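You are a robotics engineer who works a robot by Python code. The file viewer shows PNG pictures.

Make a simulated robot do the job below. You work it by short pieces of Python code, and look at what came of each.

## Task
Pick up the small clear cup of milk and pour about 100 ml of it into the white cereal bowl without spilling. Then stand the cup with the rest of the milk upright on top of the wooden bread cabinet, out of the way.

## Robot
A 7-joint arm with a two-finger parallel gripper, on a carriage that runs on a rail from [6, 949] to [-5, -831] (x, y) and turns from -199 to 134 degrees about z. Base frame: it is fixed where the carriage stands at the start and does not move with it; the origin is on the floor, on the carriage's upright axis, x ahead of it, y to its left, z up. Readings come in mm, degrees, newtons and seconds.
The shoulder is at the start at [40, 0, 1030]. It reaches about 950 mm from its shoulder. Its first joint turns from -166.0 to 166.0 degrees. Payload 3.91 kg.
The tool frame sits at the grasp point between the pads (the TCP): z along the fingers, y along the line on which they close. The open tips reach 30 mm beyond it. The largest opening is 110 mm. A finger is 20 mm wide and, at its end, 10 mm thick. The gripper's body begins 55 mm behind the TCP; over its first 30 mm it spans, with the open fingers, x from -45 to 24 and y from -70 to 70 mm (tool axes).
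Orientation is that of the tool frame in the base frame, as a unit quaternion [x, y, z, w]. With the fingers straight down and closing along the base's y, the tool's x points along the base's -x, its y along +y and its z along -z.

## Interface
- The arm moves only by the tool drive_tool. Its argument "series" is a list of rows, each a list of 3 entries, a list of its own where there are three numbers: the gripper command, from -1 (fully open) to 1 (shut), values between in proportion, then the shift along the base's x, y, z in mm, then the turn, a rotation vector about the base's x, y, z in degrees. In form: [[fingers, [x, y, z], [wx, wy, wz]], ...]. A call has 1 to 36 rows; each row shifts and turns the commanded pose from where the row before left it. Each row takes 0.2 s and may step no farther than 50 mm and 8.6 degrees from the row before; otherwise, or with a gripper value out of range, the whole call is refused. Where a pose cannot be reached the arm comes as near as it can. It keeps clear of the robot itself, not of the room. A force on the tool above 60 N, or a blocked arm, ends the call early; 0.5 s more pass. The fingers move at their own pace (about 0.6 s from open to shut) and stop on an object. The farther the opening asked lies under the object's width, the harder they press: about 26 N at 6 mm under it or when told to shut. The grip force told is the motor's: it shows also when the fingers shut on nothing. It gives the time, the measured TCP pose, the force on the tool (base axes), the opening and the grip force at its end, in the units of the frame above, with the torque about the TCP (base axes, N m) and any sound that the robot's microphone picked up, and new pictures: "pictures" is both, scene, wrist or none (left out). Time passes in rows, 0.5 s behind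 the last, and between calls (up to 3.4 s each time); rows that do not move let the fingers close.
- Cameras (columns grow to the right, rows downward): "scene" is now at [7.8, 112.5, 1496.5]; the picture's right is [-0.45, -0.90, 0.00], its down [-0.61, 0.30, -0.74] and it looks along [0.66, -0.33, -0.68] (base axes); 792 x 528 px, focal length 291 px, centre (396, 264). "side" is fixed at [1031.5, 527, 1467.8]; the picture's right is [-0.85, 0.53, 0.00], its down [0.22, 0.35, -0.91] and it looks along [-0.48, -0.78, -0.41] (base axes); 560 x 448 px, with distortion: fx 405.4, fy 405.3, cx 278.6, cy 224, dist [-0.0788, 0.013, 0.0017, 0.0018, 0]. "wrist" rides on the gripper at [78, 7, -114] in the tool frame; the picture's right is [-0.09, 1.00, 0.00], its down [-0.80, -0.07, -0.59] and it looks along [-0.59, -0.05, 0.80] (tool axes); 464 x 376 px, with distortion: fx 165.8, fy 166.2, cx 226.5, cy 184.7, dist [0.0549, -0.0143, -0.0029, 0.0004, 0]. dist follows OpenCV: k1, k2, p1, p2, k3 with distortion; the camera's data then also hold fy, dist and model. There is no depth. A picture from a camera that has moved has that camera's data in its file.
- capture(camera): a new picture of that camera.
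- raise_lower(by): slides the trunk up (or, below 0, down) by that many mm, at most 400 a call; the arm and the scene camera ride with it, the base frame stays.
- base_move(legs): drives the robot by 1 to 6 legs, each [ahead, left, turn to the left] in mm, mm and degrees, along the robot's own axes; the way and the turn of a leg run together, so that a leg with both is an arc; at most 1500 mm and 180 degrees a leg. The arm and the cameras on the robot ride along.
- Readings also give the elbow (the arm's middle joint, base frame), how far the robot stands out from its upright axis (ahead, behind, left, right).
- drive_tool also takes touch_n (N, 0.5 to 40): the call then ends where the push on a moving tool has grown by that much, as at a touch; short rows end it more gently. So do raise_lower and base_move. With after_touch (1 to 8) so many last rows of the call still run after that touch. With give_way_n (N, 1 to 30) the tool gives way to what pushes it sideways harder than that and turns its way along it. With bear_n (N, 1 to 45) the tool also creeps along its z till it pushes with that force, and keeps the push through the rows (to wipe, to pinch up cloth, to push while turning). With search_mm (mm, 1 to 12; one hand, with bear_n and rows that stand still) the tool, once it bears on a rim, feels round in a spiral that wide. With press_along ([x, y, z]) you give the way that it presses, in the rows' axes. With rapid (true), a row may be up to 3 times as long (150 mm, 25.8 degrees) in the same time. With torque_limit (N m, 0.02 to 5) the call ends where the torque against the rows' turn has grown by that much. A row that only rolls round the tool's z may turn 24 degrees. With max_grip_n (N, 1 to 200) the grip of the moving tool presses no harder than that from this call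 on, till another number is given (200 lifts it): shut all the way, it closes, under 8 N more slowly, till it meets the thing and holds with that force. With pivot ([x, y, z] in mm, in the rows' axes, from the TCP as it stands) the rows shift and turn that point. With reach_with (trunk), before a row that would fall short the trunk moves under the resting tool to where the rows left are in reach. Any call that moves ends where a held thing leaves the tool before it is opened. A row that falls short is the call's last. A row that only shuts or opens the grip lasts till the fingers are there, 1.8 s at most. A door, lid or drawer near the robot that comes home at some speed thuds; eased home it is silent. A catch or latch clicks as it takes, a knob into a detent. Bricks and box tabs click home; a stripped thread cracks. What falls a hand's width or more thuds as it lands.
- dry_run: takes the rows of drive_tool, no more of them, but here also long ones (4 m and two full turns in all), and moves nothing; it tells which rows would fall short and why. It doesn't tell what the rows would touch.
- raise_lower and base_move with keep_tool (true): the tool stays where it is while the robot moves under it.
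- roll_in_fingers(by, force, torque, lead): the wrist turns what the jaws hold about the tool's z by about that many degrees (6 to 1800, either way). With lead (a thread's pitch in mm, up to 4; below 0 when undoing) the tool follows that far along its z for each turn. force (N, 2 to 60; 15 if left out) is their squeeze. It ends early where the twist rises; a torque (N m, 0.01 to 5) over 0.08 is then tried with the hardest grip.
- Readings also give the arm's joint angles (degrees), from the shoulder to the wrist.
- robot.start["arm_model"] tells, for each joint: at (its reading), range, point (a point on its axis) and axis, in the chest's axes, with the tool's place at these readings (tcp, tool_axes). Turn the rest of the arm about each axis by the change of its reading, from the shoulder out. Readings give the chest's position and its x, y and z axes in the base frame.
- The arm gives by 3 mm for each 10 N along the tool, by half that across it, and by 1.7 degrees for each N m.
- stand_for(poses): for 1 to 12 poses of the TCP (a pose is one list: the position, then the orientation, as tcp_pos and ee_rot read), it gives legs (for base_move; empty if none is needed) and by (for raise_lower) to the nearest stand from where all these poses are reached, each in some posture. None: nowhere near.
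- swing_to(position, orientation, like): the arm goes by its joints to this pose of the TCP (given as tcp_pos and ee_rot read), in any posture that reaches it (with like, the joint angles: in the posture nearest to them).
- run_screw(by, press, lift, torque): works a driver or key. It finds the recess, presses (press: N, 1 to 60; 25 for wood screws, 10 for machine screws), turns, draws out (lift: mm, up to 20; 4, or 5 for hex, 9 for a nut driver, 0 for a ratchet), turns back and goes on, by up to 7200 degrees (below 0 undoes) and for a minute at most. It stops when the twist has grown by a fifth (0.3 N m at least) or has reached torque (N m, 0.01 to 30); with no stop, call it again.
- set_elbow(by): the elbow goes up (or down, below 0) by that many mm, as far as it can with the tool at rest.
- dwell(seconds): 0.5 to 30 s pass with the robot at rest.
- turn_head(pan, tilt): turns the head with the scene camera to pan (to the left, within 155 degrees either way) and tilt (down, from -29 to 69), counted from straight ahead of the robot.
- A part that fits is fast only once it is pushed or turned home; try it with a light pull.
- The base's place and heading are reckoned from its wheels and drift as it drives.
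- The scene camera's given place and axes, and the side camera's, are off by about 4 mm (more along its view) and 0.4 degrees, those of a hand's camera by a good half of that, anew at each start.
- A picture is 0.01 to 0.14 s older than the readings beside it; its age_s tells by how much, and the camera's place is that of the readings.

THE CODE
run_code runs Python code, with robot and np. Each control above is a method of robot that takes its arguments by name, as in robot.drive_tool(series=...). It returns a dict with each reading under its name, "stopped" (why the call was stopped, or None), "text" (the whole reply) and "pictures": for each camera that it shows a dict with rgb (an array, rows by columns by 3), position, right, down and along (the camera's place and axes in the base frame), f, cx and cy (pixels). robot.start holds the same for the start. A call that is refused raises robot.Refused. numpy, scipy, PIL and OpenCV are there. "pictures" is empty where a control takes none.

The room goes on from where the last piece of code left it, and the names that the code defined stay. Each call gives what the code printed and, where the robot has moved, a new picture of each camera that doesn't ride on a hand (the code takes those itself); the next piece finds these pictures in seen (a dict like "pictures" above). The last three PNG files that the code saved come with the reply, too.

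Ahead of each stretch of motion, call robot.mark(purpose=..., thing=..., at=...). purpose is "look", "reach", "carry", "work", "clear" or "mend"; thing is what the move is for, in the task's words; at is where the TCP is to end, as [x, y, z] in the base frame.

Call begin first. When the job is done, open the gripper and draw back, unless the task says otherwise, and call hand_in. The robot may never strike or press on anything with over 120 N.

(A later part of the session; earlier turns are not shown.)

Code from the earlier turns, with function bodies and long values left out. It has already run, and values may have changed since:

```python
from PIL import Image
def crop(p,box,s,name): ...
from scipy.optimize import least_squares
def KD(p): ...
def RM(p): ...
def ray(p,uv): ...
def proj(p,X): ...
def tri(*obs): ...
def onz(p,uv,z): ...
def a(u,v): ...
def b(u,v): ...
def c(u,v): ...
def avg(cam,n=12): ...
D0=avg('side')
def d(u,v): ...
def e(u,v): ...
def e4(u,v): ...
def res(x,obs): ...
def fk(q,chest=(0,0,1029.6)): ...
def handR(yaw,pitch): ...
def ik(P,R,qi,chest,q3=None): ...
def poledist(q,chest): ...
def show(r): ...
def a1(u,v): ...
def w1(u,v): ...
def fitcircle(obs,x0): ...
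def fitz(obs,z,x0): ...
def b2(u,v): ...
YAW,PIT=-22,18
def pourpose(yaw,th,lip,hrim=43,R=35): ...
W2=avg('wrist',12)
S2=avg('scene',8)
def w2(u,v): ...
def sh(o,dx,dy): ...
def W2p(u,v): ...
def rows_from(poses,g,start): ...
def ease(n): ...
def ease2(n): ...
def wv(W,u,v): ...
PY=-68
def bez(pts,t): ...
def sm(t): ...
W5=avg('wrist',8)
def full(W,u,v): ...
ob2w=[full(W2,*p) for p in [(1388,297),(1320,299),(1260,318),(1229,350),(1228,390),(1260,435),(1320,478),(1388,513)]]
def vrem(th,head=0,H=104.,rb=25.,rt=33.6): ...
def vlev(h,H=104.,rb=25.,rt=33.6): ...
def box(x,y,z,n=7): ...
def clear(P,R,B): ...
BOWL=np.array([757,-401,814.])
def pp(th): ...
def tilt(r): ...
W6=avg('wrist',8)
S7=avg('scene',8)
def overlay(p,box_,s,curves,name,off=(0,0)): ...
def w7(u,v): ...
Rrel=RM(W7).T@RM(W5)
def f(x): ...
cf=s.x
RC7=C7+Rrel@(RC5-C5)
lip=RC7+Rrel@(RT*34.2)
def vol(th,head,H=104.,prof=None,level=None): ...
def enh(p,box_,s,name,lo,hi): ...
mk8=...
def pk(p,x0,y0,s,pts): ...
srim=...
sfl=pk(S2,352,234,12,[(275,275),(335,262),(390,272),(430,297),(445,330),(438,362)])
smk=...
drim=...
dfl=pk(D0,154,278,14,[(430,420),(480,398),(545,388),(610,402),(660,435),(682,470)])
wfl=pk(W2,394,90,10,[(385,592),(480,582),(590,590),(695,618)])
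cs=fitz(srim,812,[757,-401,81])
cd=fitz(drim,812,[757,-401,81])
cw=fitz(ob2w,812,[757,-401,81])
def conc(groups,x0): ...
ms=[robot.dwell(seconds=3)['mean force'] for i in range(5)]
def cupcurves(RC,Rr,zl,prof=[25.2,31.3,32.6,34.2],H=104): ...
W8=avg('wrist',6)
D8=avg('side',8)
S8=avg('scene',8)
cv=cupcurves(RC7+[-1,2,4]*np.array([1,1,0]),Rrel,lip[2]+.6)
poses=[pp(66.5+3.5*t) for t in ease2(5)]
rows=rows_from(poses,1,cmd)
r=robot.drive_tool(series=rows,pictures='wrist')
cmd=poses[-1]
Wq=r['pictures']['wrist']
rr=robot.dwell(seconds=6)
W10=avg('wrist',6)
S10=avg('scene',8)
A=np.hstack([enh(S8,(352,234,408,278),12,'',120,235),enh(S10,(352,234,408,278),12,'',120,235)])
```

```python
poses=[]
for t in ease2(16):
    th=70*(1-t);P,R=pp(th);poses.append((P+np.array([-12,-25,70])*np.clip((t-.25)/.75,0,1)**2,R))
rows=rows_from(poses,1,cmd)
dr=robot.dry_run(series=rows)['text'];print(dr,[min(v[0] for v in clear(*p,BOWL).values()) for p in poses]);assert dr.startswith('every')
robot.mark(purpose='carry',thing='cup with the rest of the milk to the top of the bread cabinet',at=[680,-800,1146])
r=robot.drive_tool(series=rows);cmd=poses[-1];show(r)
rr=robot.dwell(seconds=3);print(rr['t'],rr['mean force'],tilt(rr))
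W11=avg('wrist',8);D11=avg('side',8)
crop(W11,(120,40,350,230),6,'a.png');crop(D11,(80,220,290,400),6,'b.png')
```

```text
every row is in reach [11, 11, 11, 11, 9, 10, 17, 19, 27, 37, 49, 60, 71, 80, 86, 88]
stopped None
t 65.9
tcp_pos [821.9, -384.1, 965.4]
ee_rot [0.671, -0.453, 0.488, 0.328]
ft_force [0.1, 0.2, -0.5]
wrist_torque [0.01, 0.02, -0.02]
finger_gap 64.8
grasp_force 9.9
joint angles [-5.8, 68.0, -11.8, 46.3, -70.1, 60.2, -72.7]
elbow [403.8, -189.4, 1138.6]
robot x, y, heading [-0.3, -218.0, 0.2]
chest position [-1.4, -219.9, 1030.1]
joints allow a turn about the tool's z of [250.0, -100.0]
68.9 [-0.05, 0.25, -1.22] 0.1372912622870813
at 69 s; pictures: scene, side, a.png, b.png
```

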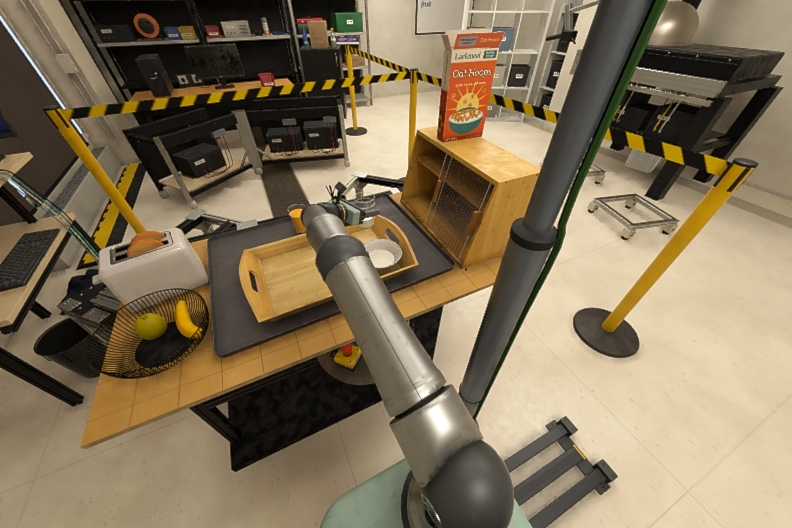

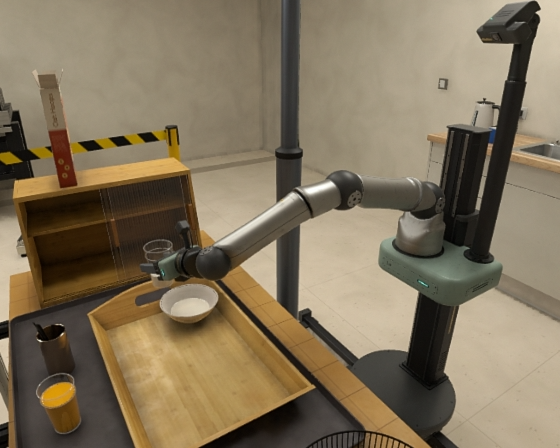

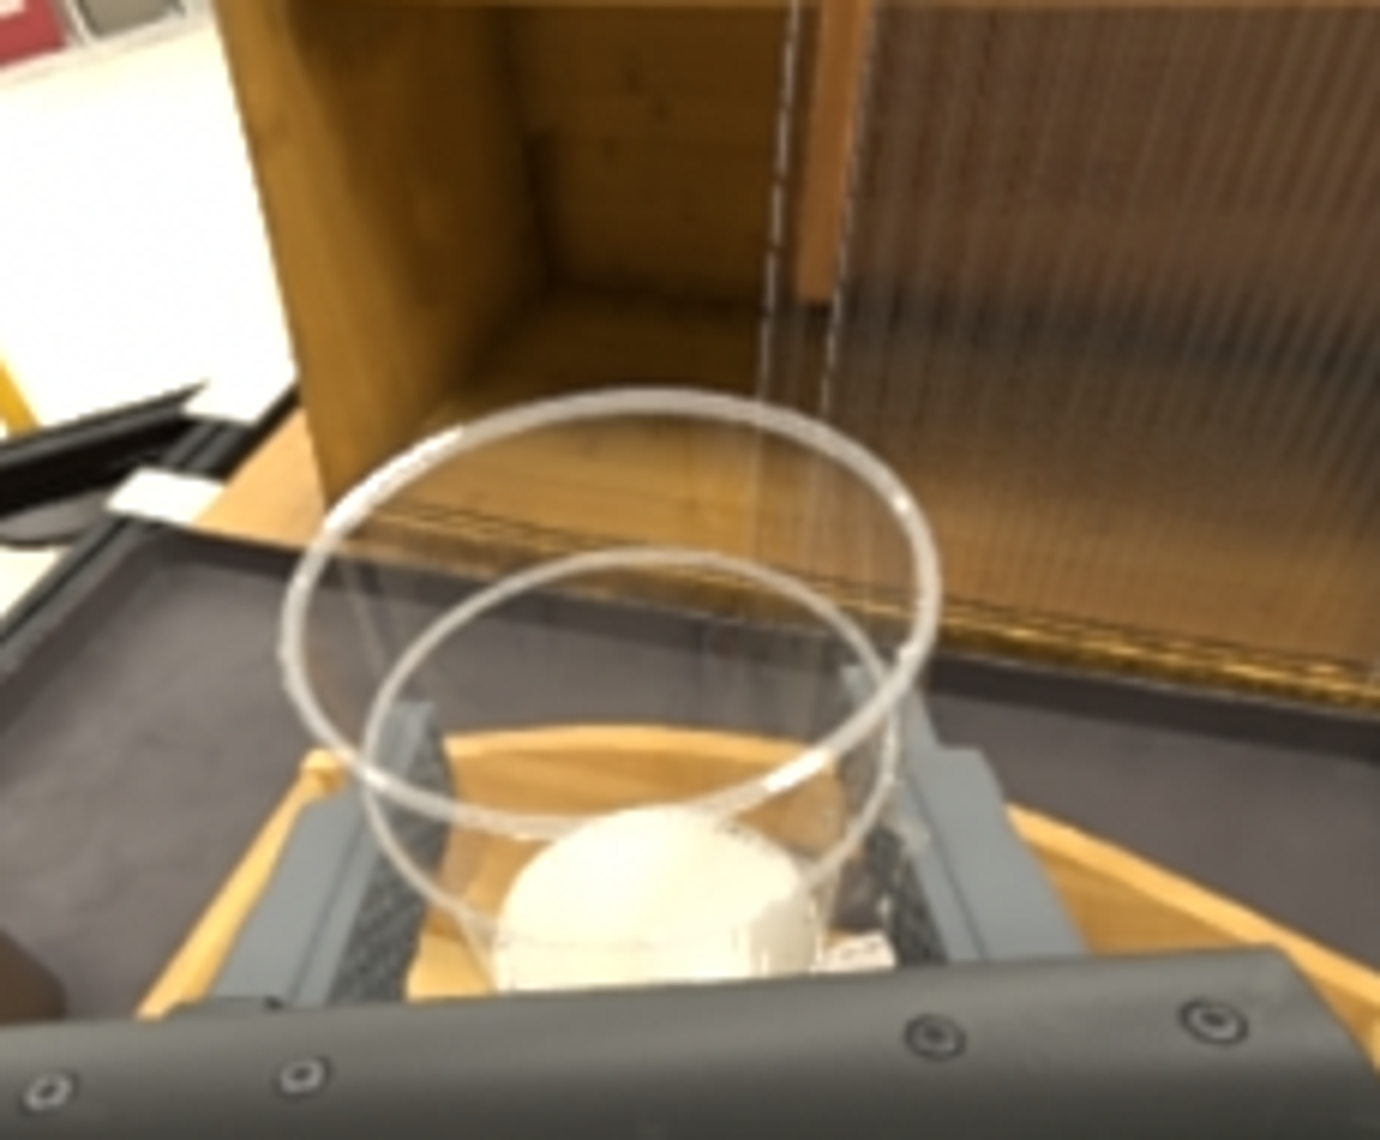

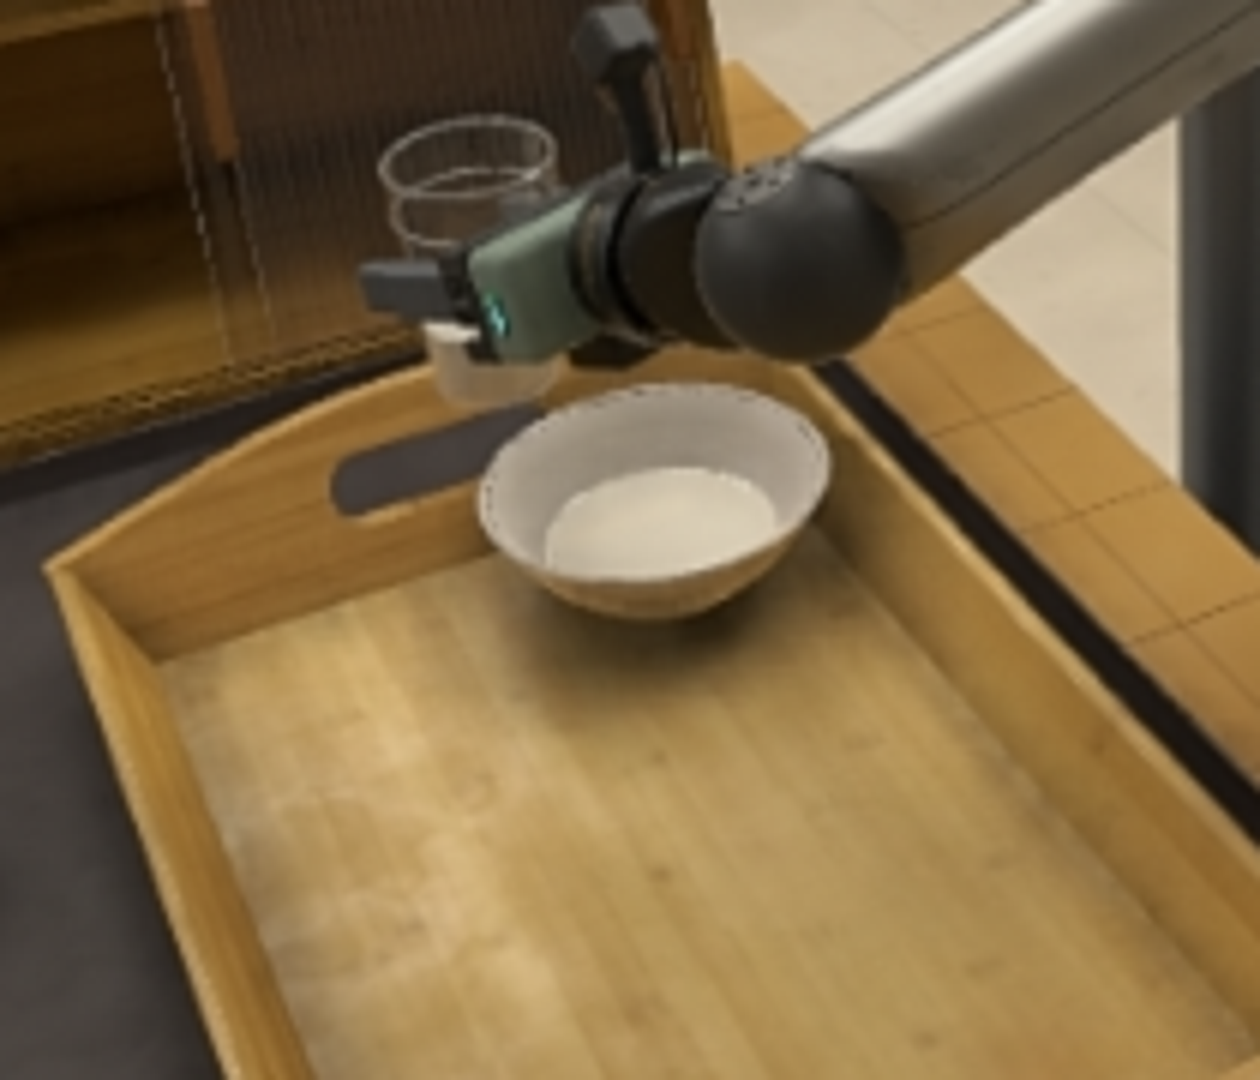

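```python
m11=[wv(W5,*p) for p in [(495,945),(515,880),(570,832),(660,806),(740,822),(795,865),(820,925)]]
x,sd=conc([(m11,cf[:2])],[860,27]);print(x,sd,x[0]-cf[2])
h=cf[3]-x[0];dv=np.pi*h/3*(x[1]**2+x[1]*cf[4]+cf[4]**2)/1000
print('poured',[(k,round(dv*(k/35)**3,1)) for k in (33.6,34.3,35)])
dm=pk(D11,80,220,6,[(543,545),(565,505),(610,478),(680,466),(735,476),(770,500),(778,522)])
print('bowl',conc([(dm,cd[0])],[780,54]))
qn=np.array(r['joint angles']);CH=np.array(r['chest position'])
PL=np.array([672,-797,1084+62.])
ctrl=[cmd[0],cmd[0]+[-20,-30,150],[775,-520,1200],[720,-680,1215],PL+[0,0,35]]
q=qn.copy()
for t in np.linspace(0,1,21)[1:]:
    P=bez(ctrl,t);q,er=ik(P,handR(PY-7*t,PIT),q,CH)
    print(round(t,2),P,q,round(er,1),poledist(q,CH),fk(q,CH)[2][3])
# pole collar and cabinet corners from the scene camera
print(tri((S2,(533,234)),sh(d(1156,415),1.6,-2.6)))
crop(S2,(400,100,600,270),6,'a.png')
```

```text
[857.   28.2] 0.2830110619994721 -74.590144830236
poured [(33.6, np.float64(101.1)), (34.3, np.float64(107.6)), (35, np.float64(114.3))]
bowl (array([781.1,  54.8]), np.float64(0.6766902691332002))
0.05 [ 817.5 -391.7  994. ] [ -5.3  65.1 -11.6  47.6 -69.8  60.3 -74.7] 0.0 (363, 1124) [ 397.9 -194.1 1156.8]
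0.1 [ 813.1 -401.  1021.1] [ -4.6  62.4 -11.5  48.5 -69.4  60.3 -76.7] 0.0 (360, 1140) [ 392.  -198.9 1173.3]
0.15 [ 808.4 -412.5 1046.2] [ -3.7  60.1 -11.3  49.  -69.   60.3 -78.8] 0.0 (356, 1156) [ 386.2 -204.7 1187.5]
0.2 [ 803.4 -425.9 1069.3] [ -2.6  58.  -11.1  49.3 -68.6  60.1 -80.8] 0.0 (350, 1165) [ 380.6 -211.5 1199.8]
0.25 [ 798.  -441.3 1090.4] [ -1.3  56.2 -11.   49.4 -68.2  59.7 -82.9] 0.0 (344, 1180) [ 375.2 -219.2 1210.5]
0.3 [ 792.1 -458.5 1109.6] [  0.1  54.7 -10.8  49.3 -67.7  59.2 -84.9] 0.0 (337, 1194) [ 370.  -227.7 1219.7]
0.35 [ 785.9 -477.3 1126.8] [  1.7  53.3 -10.7  49.1 -67.3  58.5 -86.9] 0.0 (329, 1214) [ 365.1 -236.8 1227.4]
0.4 [ 779.1 -497.7 1142. ] [  3.5  52.2 -10.5  48.8 -66.8  57.7 -88.9] 0.0 (319, 1227) [ 360.5 -246.7 1233.9]
0.45 [ 772.  -519.5 1155.3] [  5.5  51.2 -10.3  48.4 -66.3  56.7 -90.8] 0.0 (308, 1242) [ 356.1 -257.1 1239. ]
0.5 [ 764.4 -542.5 1166.6] [  7.6  50.5 -10.1  47.9 -65.7  55.6 -92.6] 0.0 (296, 1248) [ 352.  -268.2 1242.9]
0.55 [ 756.3 -566.6 1176.1] [  9.8  50.1  -9.9  47.3 -65.2  54.4 -94.5] 0.0 (282, 1253) [ 348.2 -279.9 1245.4]
0.6 [ 747.9 -591.5 1183.6] [ 12.1  49.8  -9.6  46.5 -64.5  53.2 -96.3] 0.0 (268, 1257) [ 344.8 -292.1 1246.7]
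0.65 [ 739.1 -617.2 1189.4] [ 14.6  49.9  -9.3  45.5 -63.8  51.8 -98.1] 0.0 (253, 1260) [ 341.6 -304.8 1246.5]
0.7 [ 730.  -643.3 1193.3] [ 17.1  50.1  -8.9  44.3 -63.1  50.5 -99.9] 0.0 (237, 1262) [ 338.7 -318.1 1245. ]
0.75 [ 720.6 -669.7 1195.4] [  19.6   50.7   -8.4   42.9  -62.4   49.1 -101.7] 0.0 (221, 1261) [ 336.  -331.9 1241.9]
0.8 [ 711.  -696.1 1195.8] [  22.2   51.5   -7.9   41.2  -61.6   47.8 -103.5] 0.0 (204, 1258) [ 333.6 -346.1 1237.3]
0.85 [ 701.3 -722.3 1194.5] [  24.8   52.6   -7.3   39.3  -60.7   46.6 -105.4] 0.0 (187, 1254) [ 331.3 -360.7 1231. ]
0.9 [ 691.5 -748.  1191.6] [  27.4   54.    -6.7   37.   -59.9   45.5 -107.3] 0.0 (170, 1247) [ 329.2 -375.5 1223. ]
0.95 [ 681.7 -773.  1187.1] [  29.9   55.7   -5.9   34.5  -59.    44.5 -109.3] 0.0 (153, 1239) [ 327.2 -390.3 1213.1]
1.0 [ 672. -797. 1181.] [  32.3   57.7   -5.1   31.5  -58.1   43.7 -111.3] 0.0 (137, 1228) [ 325.4 -405.1 1201.2]
(array([ 315.9, -578.5, 1128.4]), [4.6, 4.6])
at 69 s; pictures: a.png
```

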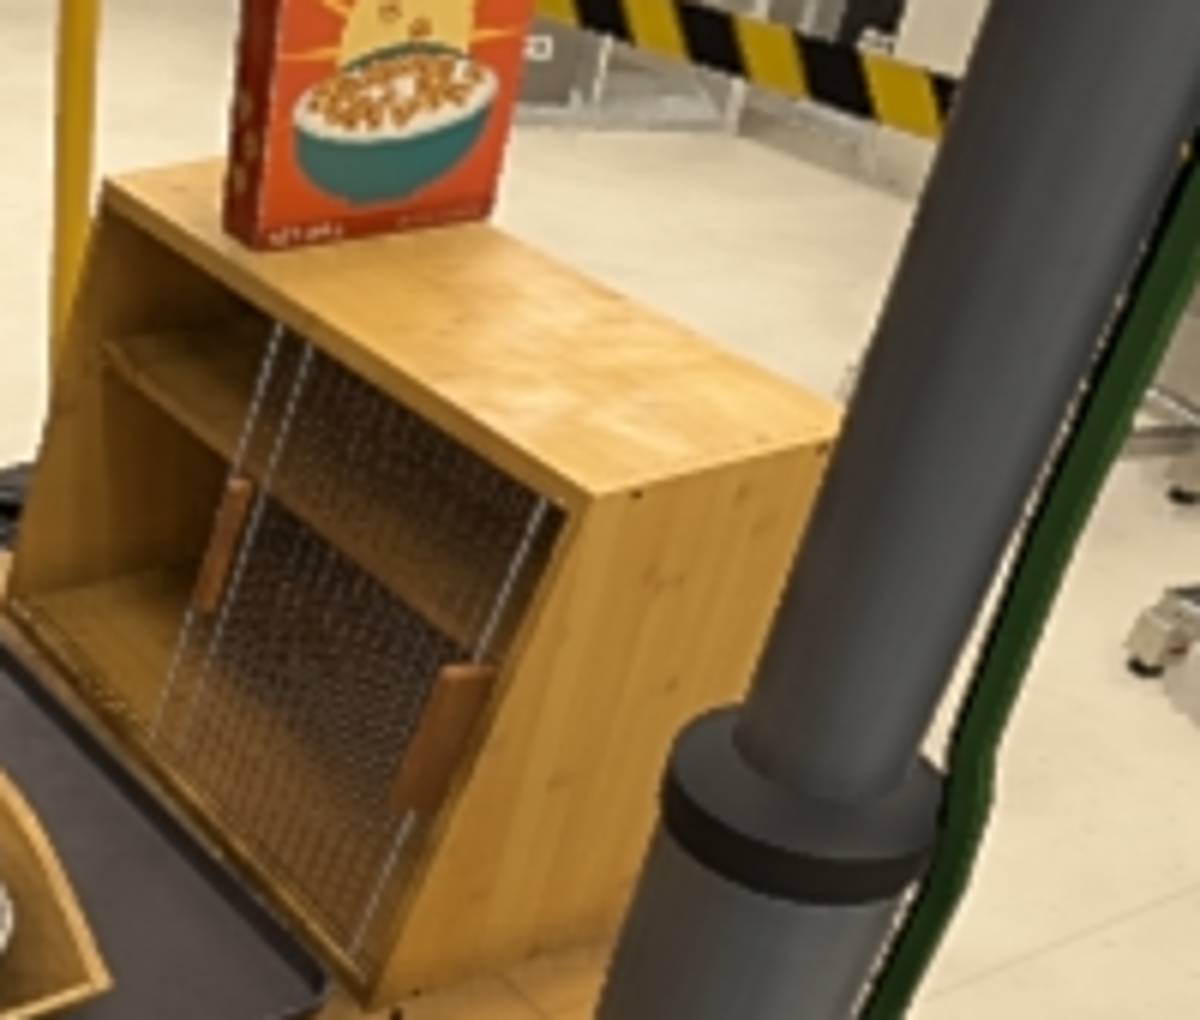

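```python
PL=np.array([676,-797,1084+62.])
ctrl=[cmd[0],cmd[0]+[-20,-30,150],[775,-520,1200],[720,-690,1215],PL+[0,0,25]]
poses=[(bez(ctrl,t),handR(PY-6*t,PIT)) for t in ease2(25)]
rows=rows_from(poses,1,cmd)
dr=robot.dry_run(series=rows+[[1,[0,0,-40],[0,0,0]]])['text'];print(dr,max(np.linalg.norm(x[1]) for x in rows));assert dr.startswith('every')
robot.mark(purpose='carry',thing='cup with the rest of the milk to the top of the bread cabinet',at=PL.tolist())
r=robot.drive_tool(series=rows);cmd=poses[-1];show(r)
W12=avg('wrist',4);D12=avg('side',6);S12=avg('scene',4)
crop(W12,(0,0,464,376),3,'a.png');crop(D12,(90,90,320,220),6,'b.png')
```

```text
every row is in reach 34.39890497980086
stopped None
t 74.2
tcp_pos [676.8, -798.0, 1172.2]
ee_rot [0.645, -0.488, 0.47, 0.353]
ft_force [-0.1, -0.3, -2.5]
wrist_torque [0.02, 0.03, -0.01]
finger_gap 64.8
grasp_force 10.4
joint angles [32.2, 57.6, -5.8, 33.1, -58.2, 41.6, -110.2]
elbow [325.6, -403.7, 1201.2]
robot x, y, heading [-0.3, -218.0, 0.2]
chest position [-1.4, -220.0, 1029.9]
joints allow a turn about the tool's z of [300.0, -60.0]
at 74 s; pictures: scene, side, a.png, b.png
```

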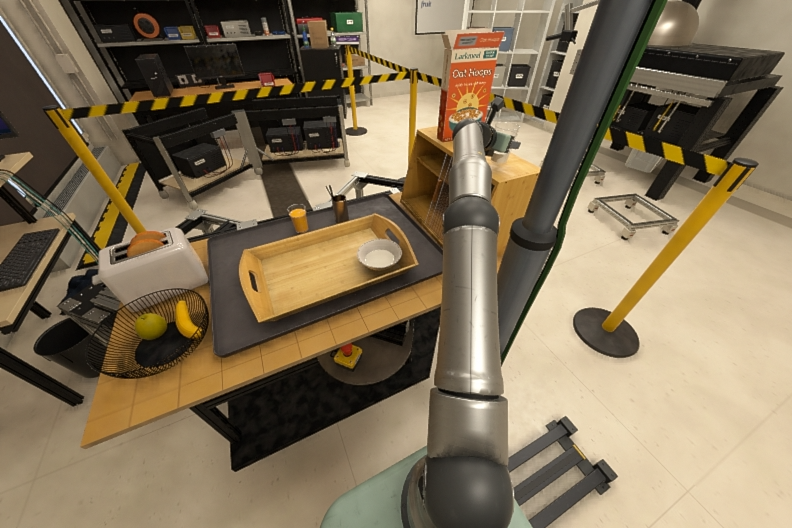

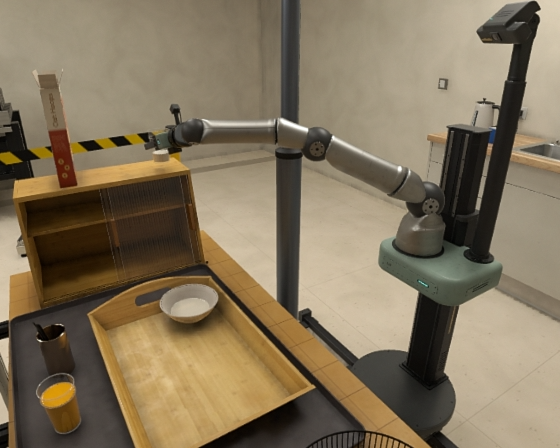

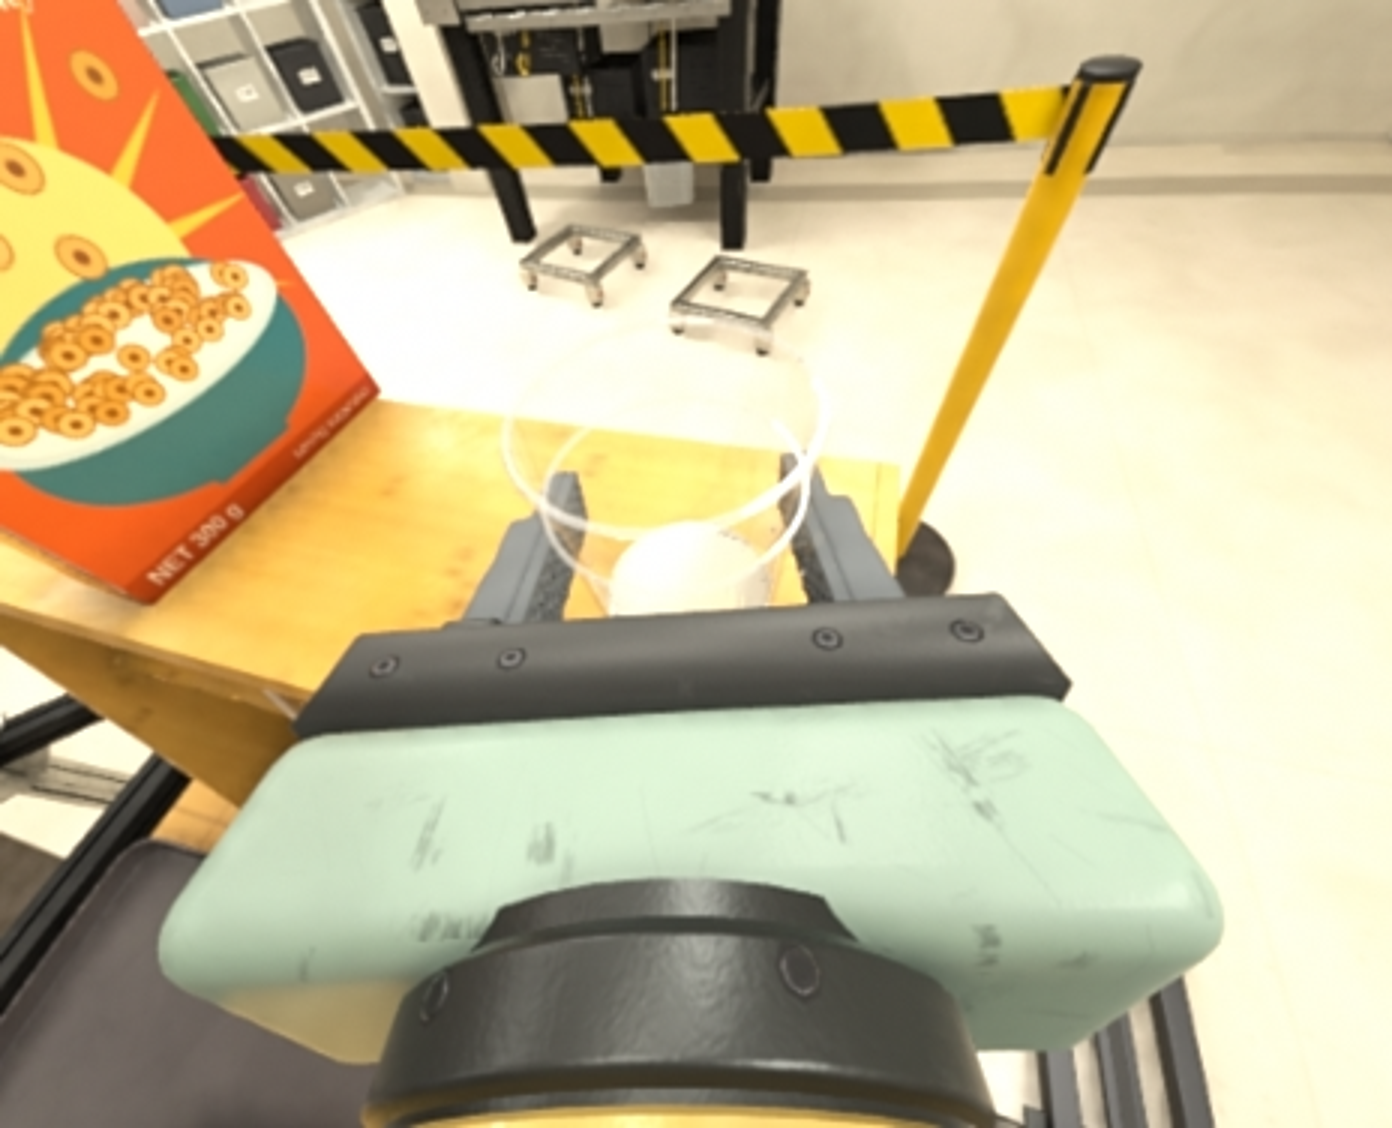

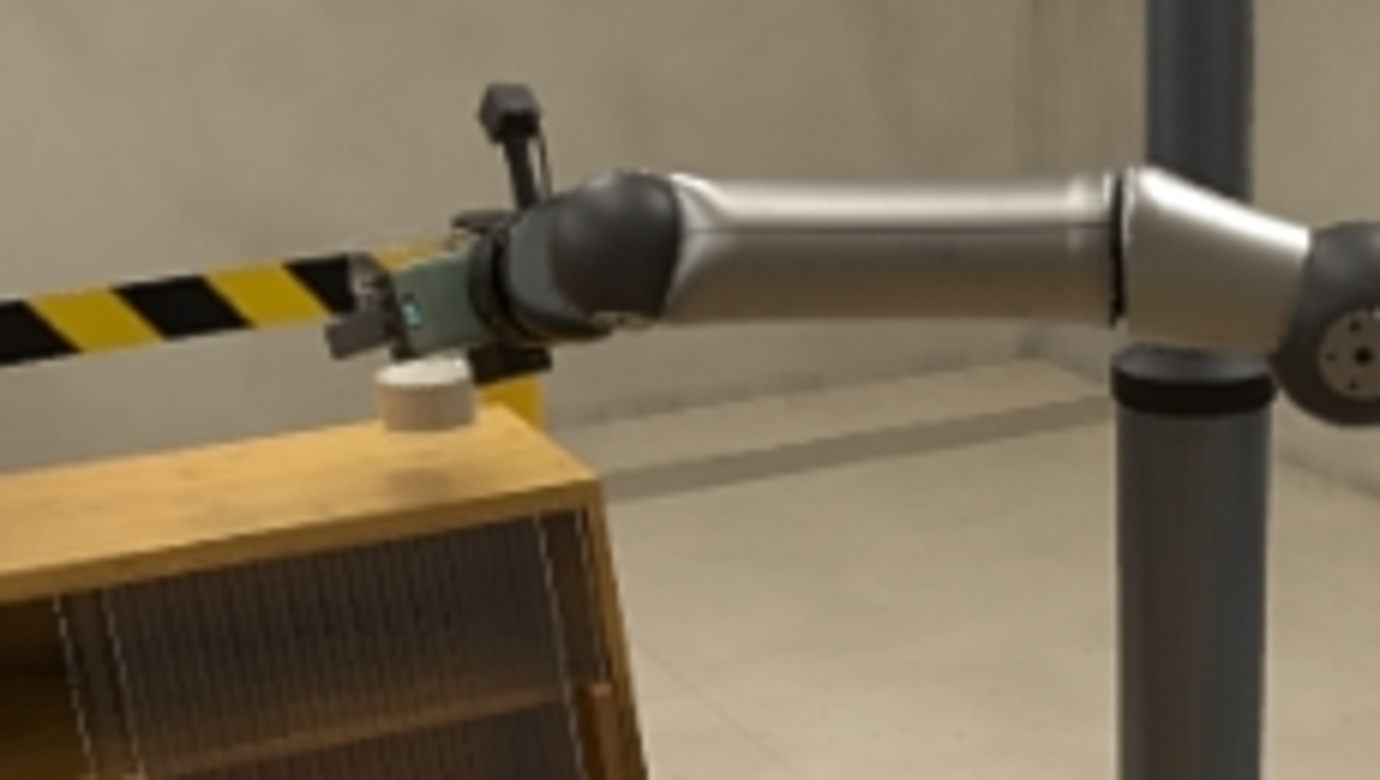

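```python
print(tri(full(W12,900,464),sh(d(695,430),1.6,-2.6)),tri(full(W12,147,604),sh(d(308,541),1.6,-2.6)))
rows=[[1,[0,0,-4],[0,0,0]]]*5+[[1,[0,0,-1.5],[0,0,0]]]*14
r=robot.drive_tool(series=rows,touch_n=2.5);show(r);print(r['text'][:300])
rr=robot.dwell(seconds=0.8);print(rr['mean force'],rr['tcp_pos'])
W13=avg('wrist',4);D13=avg('side',6)
crop(W13,(120,40,350,230),5,'a.png');crop(D13,(110,100,230,200),9,'b.png')
```

```text
(array([ 594.9, -942.5, 1069.3]), [0.8, 0.8]) (array([ 955.5, -771.5, 1077.4]), [1.0, 1.0])
stopped stopped in row 12: the force on the tool changed by as much as was asked; the commanded pose now lies on the row's line, as far along as the tool got
t 77.0
tcp_pos [673.8, -797.1, 1146.3]
ee_rot [0.646, -0.487, 0.471, 0.352]
ft_force [0.0, 0.3, -0.1]
wrist_torque [0.01, 0.01, 0.0]
finger_gap 64.8
grasp_force 10.3
joint angles [30.9, 56.8, -8.8, 39.2, -60.6, 38.5, -103.8]
elbow [327.1, -399.0, 1206.6]
robot x, y, heading [-0.3, -218.0, 0.2]
chest position [-1.5, -219.9, 1029.9]
joints allow a turn about the tool's z of [300.0, -70.0]
stopped in row 12 the force on the tool changed by as much as was asked; the commanded pose now lies on the row's line, as far along as the tool got
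t: 77.0
tcp_pos: [673.8, -797.1, 1146.3]
ee_rot: [0.646, -0.487, 0.471, 0.352]
ft_force: [0.0, 0.3, -0.1]
wrist_torque: [0.01, 0.01, 0.0]
finger_gap: 64.8
grasp_force: 10.3
joint angles: [30.9, 56.8, -8.8, 39.2, -60.6, 38.5, -103.8]
elbow: [327.1, -399.0, 1206.6]
joints allow a turn about the tool's
[0.47, -0.16, -0.21] [673.8, -797.1, 1146.3]
at 78 s; pictures: scene, side, a.png, b.png
```

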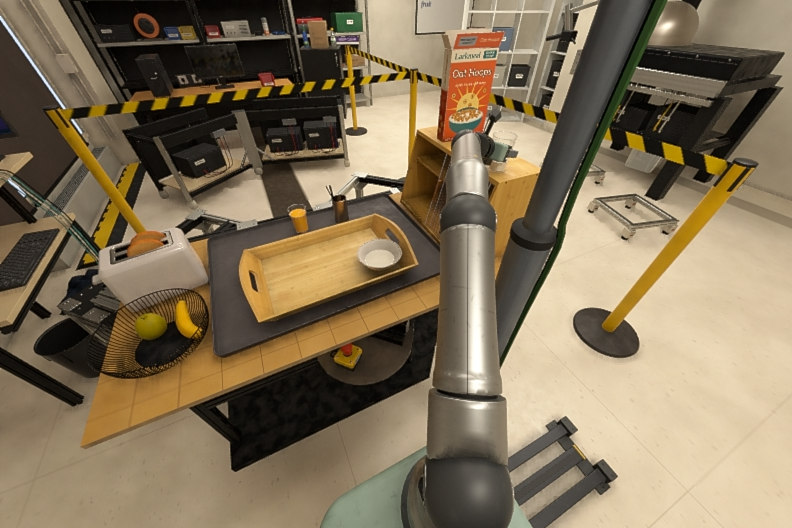

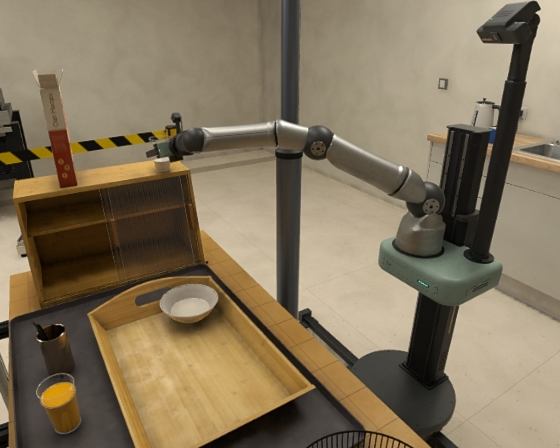

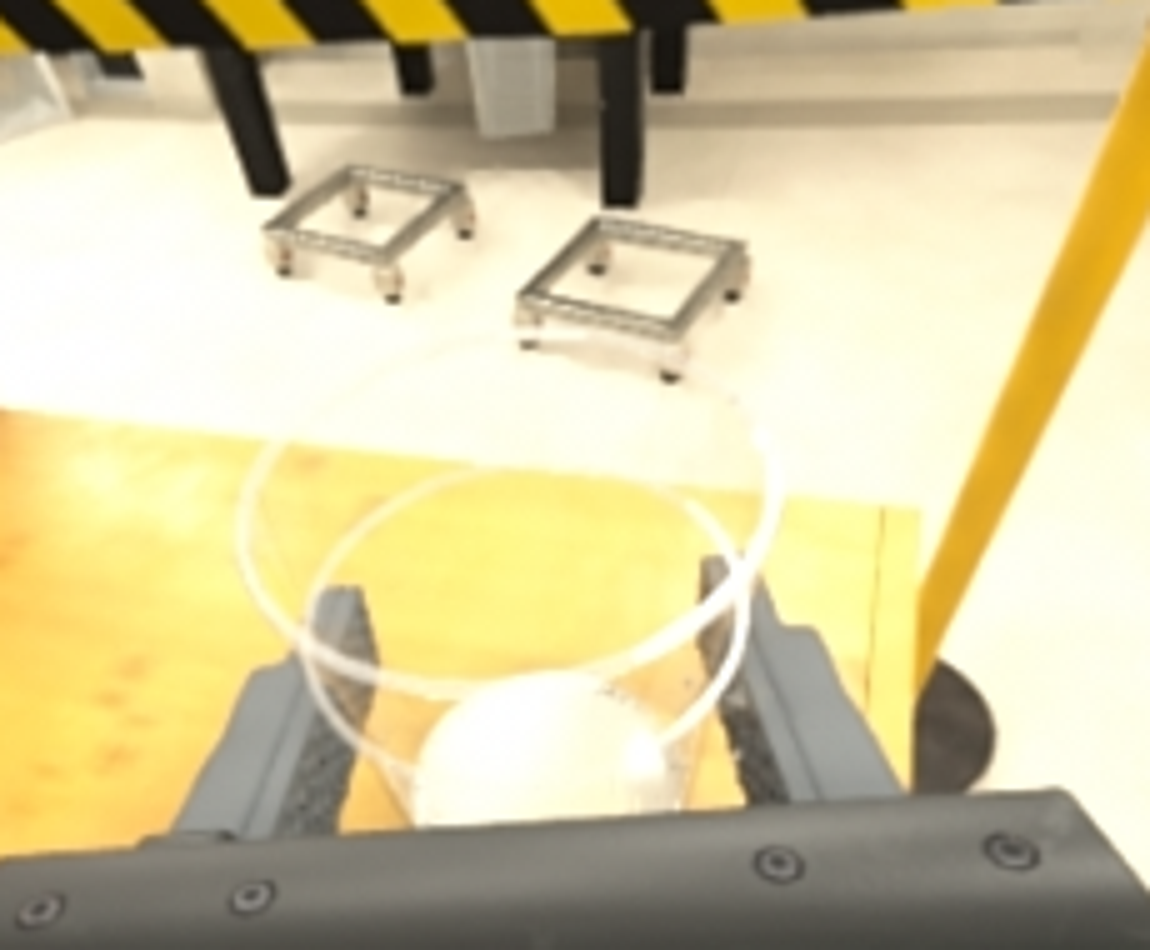

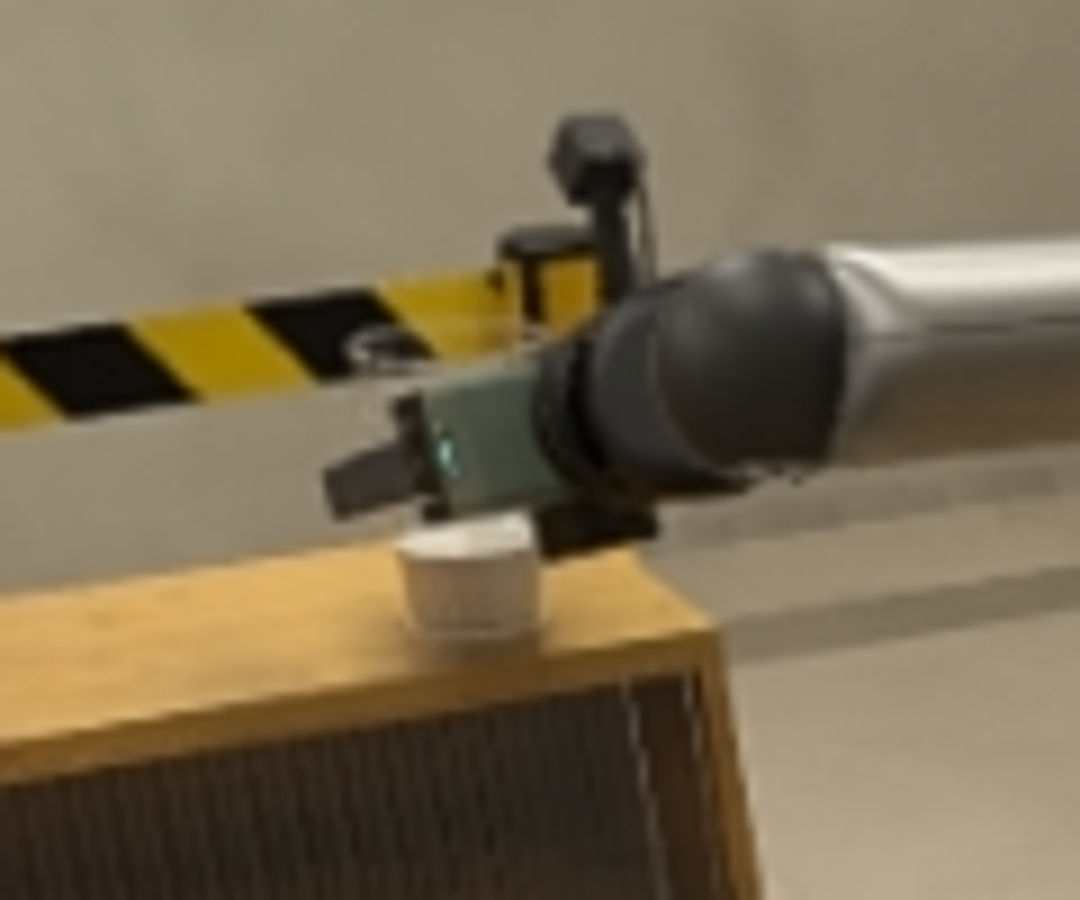

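```python
back=-cmd[1][:,2]*150
P=np.array(r['tcp_pos'])
tt=np.diff(np.r_[0,ease2(9)])
rows=[[-.45,[0,0,0],[0,0,0]],[-1,[0,0,0],[0,0,0]]]+[[-1,(back*t).tolist(),[0,0,0]] for t in tt]
dr=robot.dry_run(series=rows)['text'];print(dr);assert dr.startswith('every')
robot.mark(purpose='clear',thing='cup on top of the bread cabinet',at=(P+back).tolist())
r=robot.drive_tool(series=rows);show(r)
W14=avg('wrist',4);D14=avg('side',6);S14=avg('scene',6)
crop(W14,(0,0,464,376),2,'a.png');crop(D14,(0,60,330,448),3,'b.png');crop(S14,(220,20,560,340),4,'c.png')
```

```text
every row is in reach
stopped None
t 80.8
tcp_pos [635.8, -659.0, 1191.9]
ee_rot [0.646, -0.486, 0.471, 0.352]
ft_force [0.1, -0.1, 0.6]
wrist_torque [-0.03, 0.02, 0.0]
finger_gap 110.0
grasp_force 0.0
joint angles [14.1, 34.8, -17.9, 73.3, -71.0, 40.0, -85.3]
elbow [275.4, -290.3, 1323.1]
robot x, y, heading [-0.3, -218.0, 0.2]
chest position [-1.5, -219.8, 1029.9]
joints allow a turn about the tool's z of [330.0, -80.0]
at 81 s; pictures: scene, side, a.png, b.png, c.png
```

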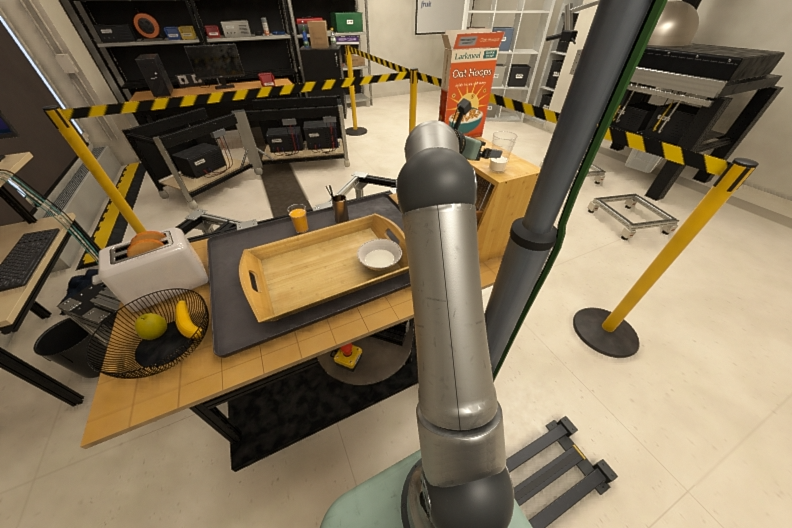

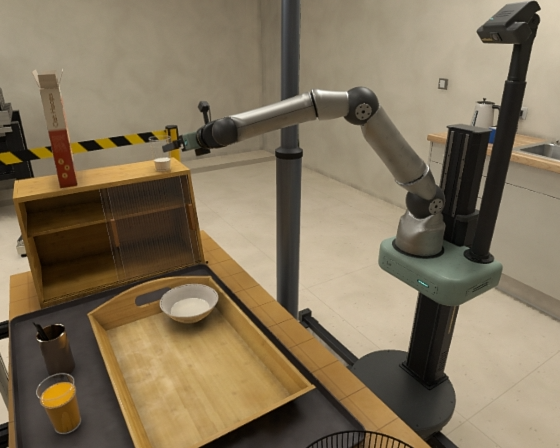

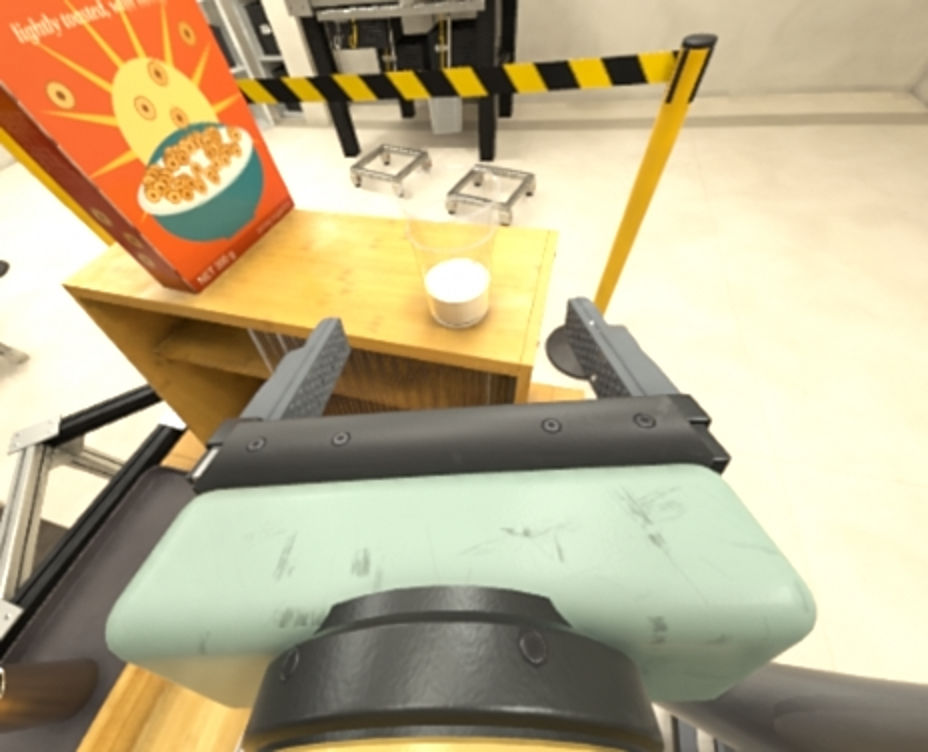

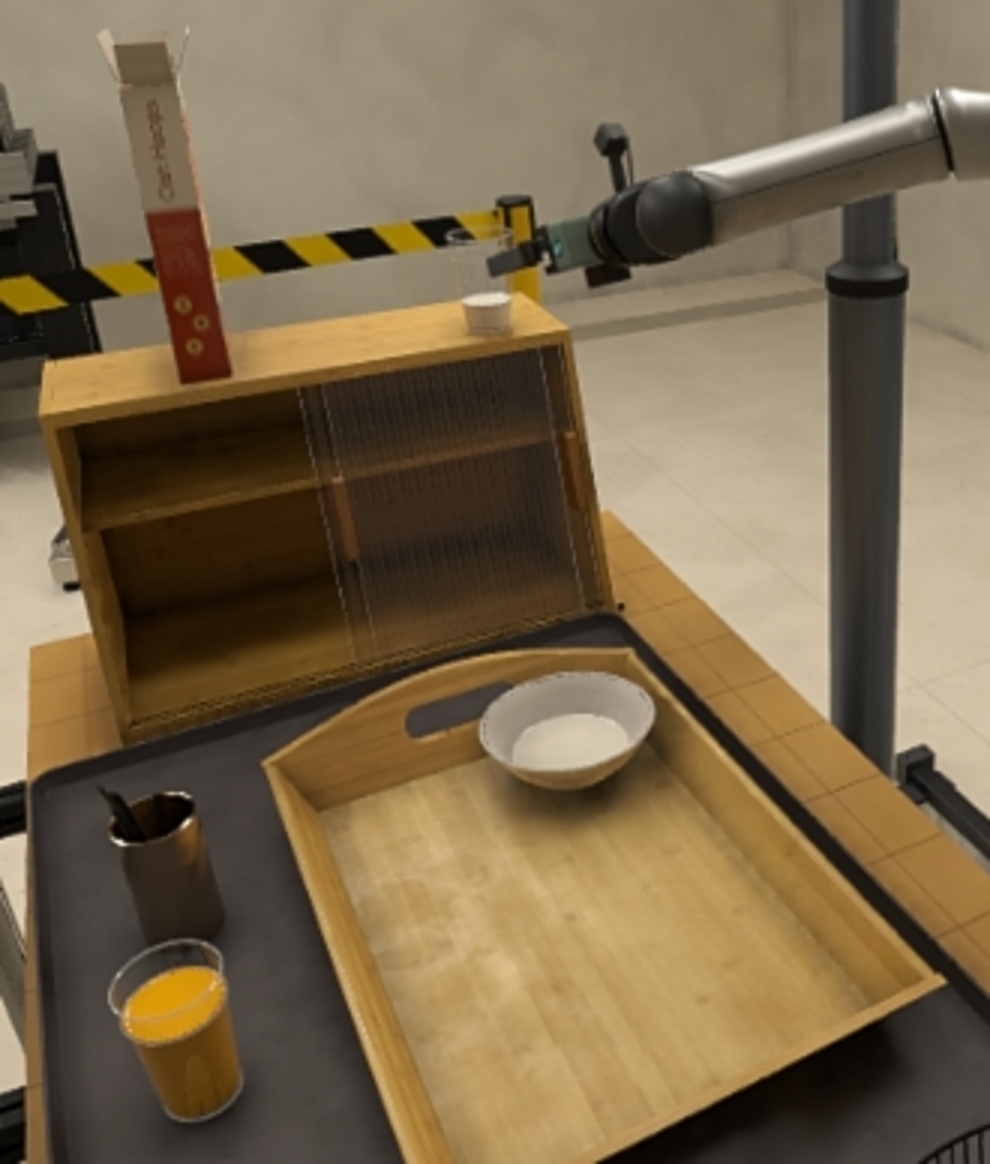

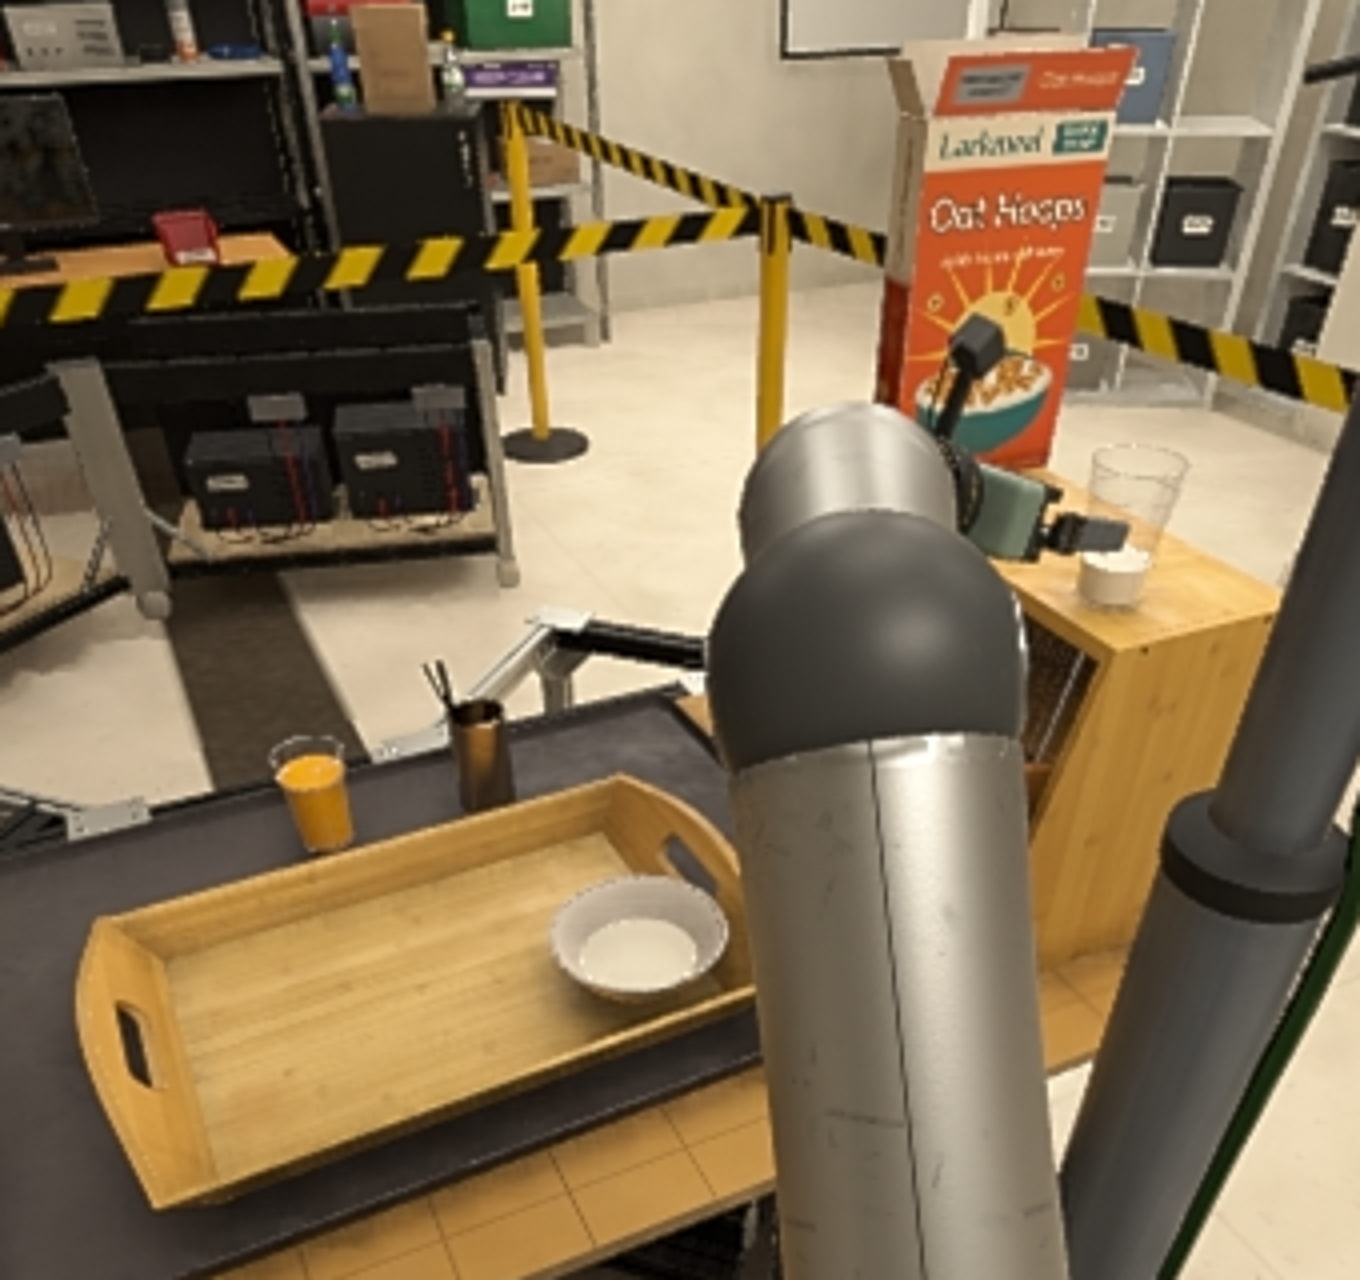

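Request:
hand_in()

```text
Handed in.
```

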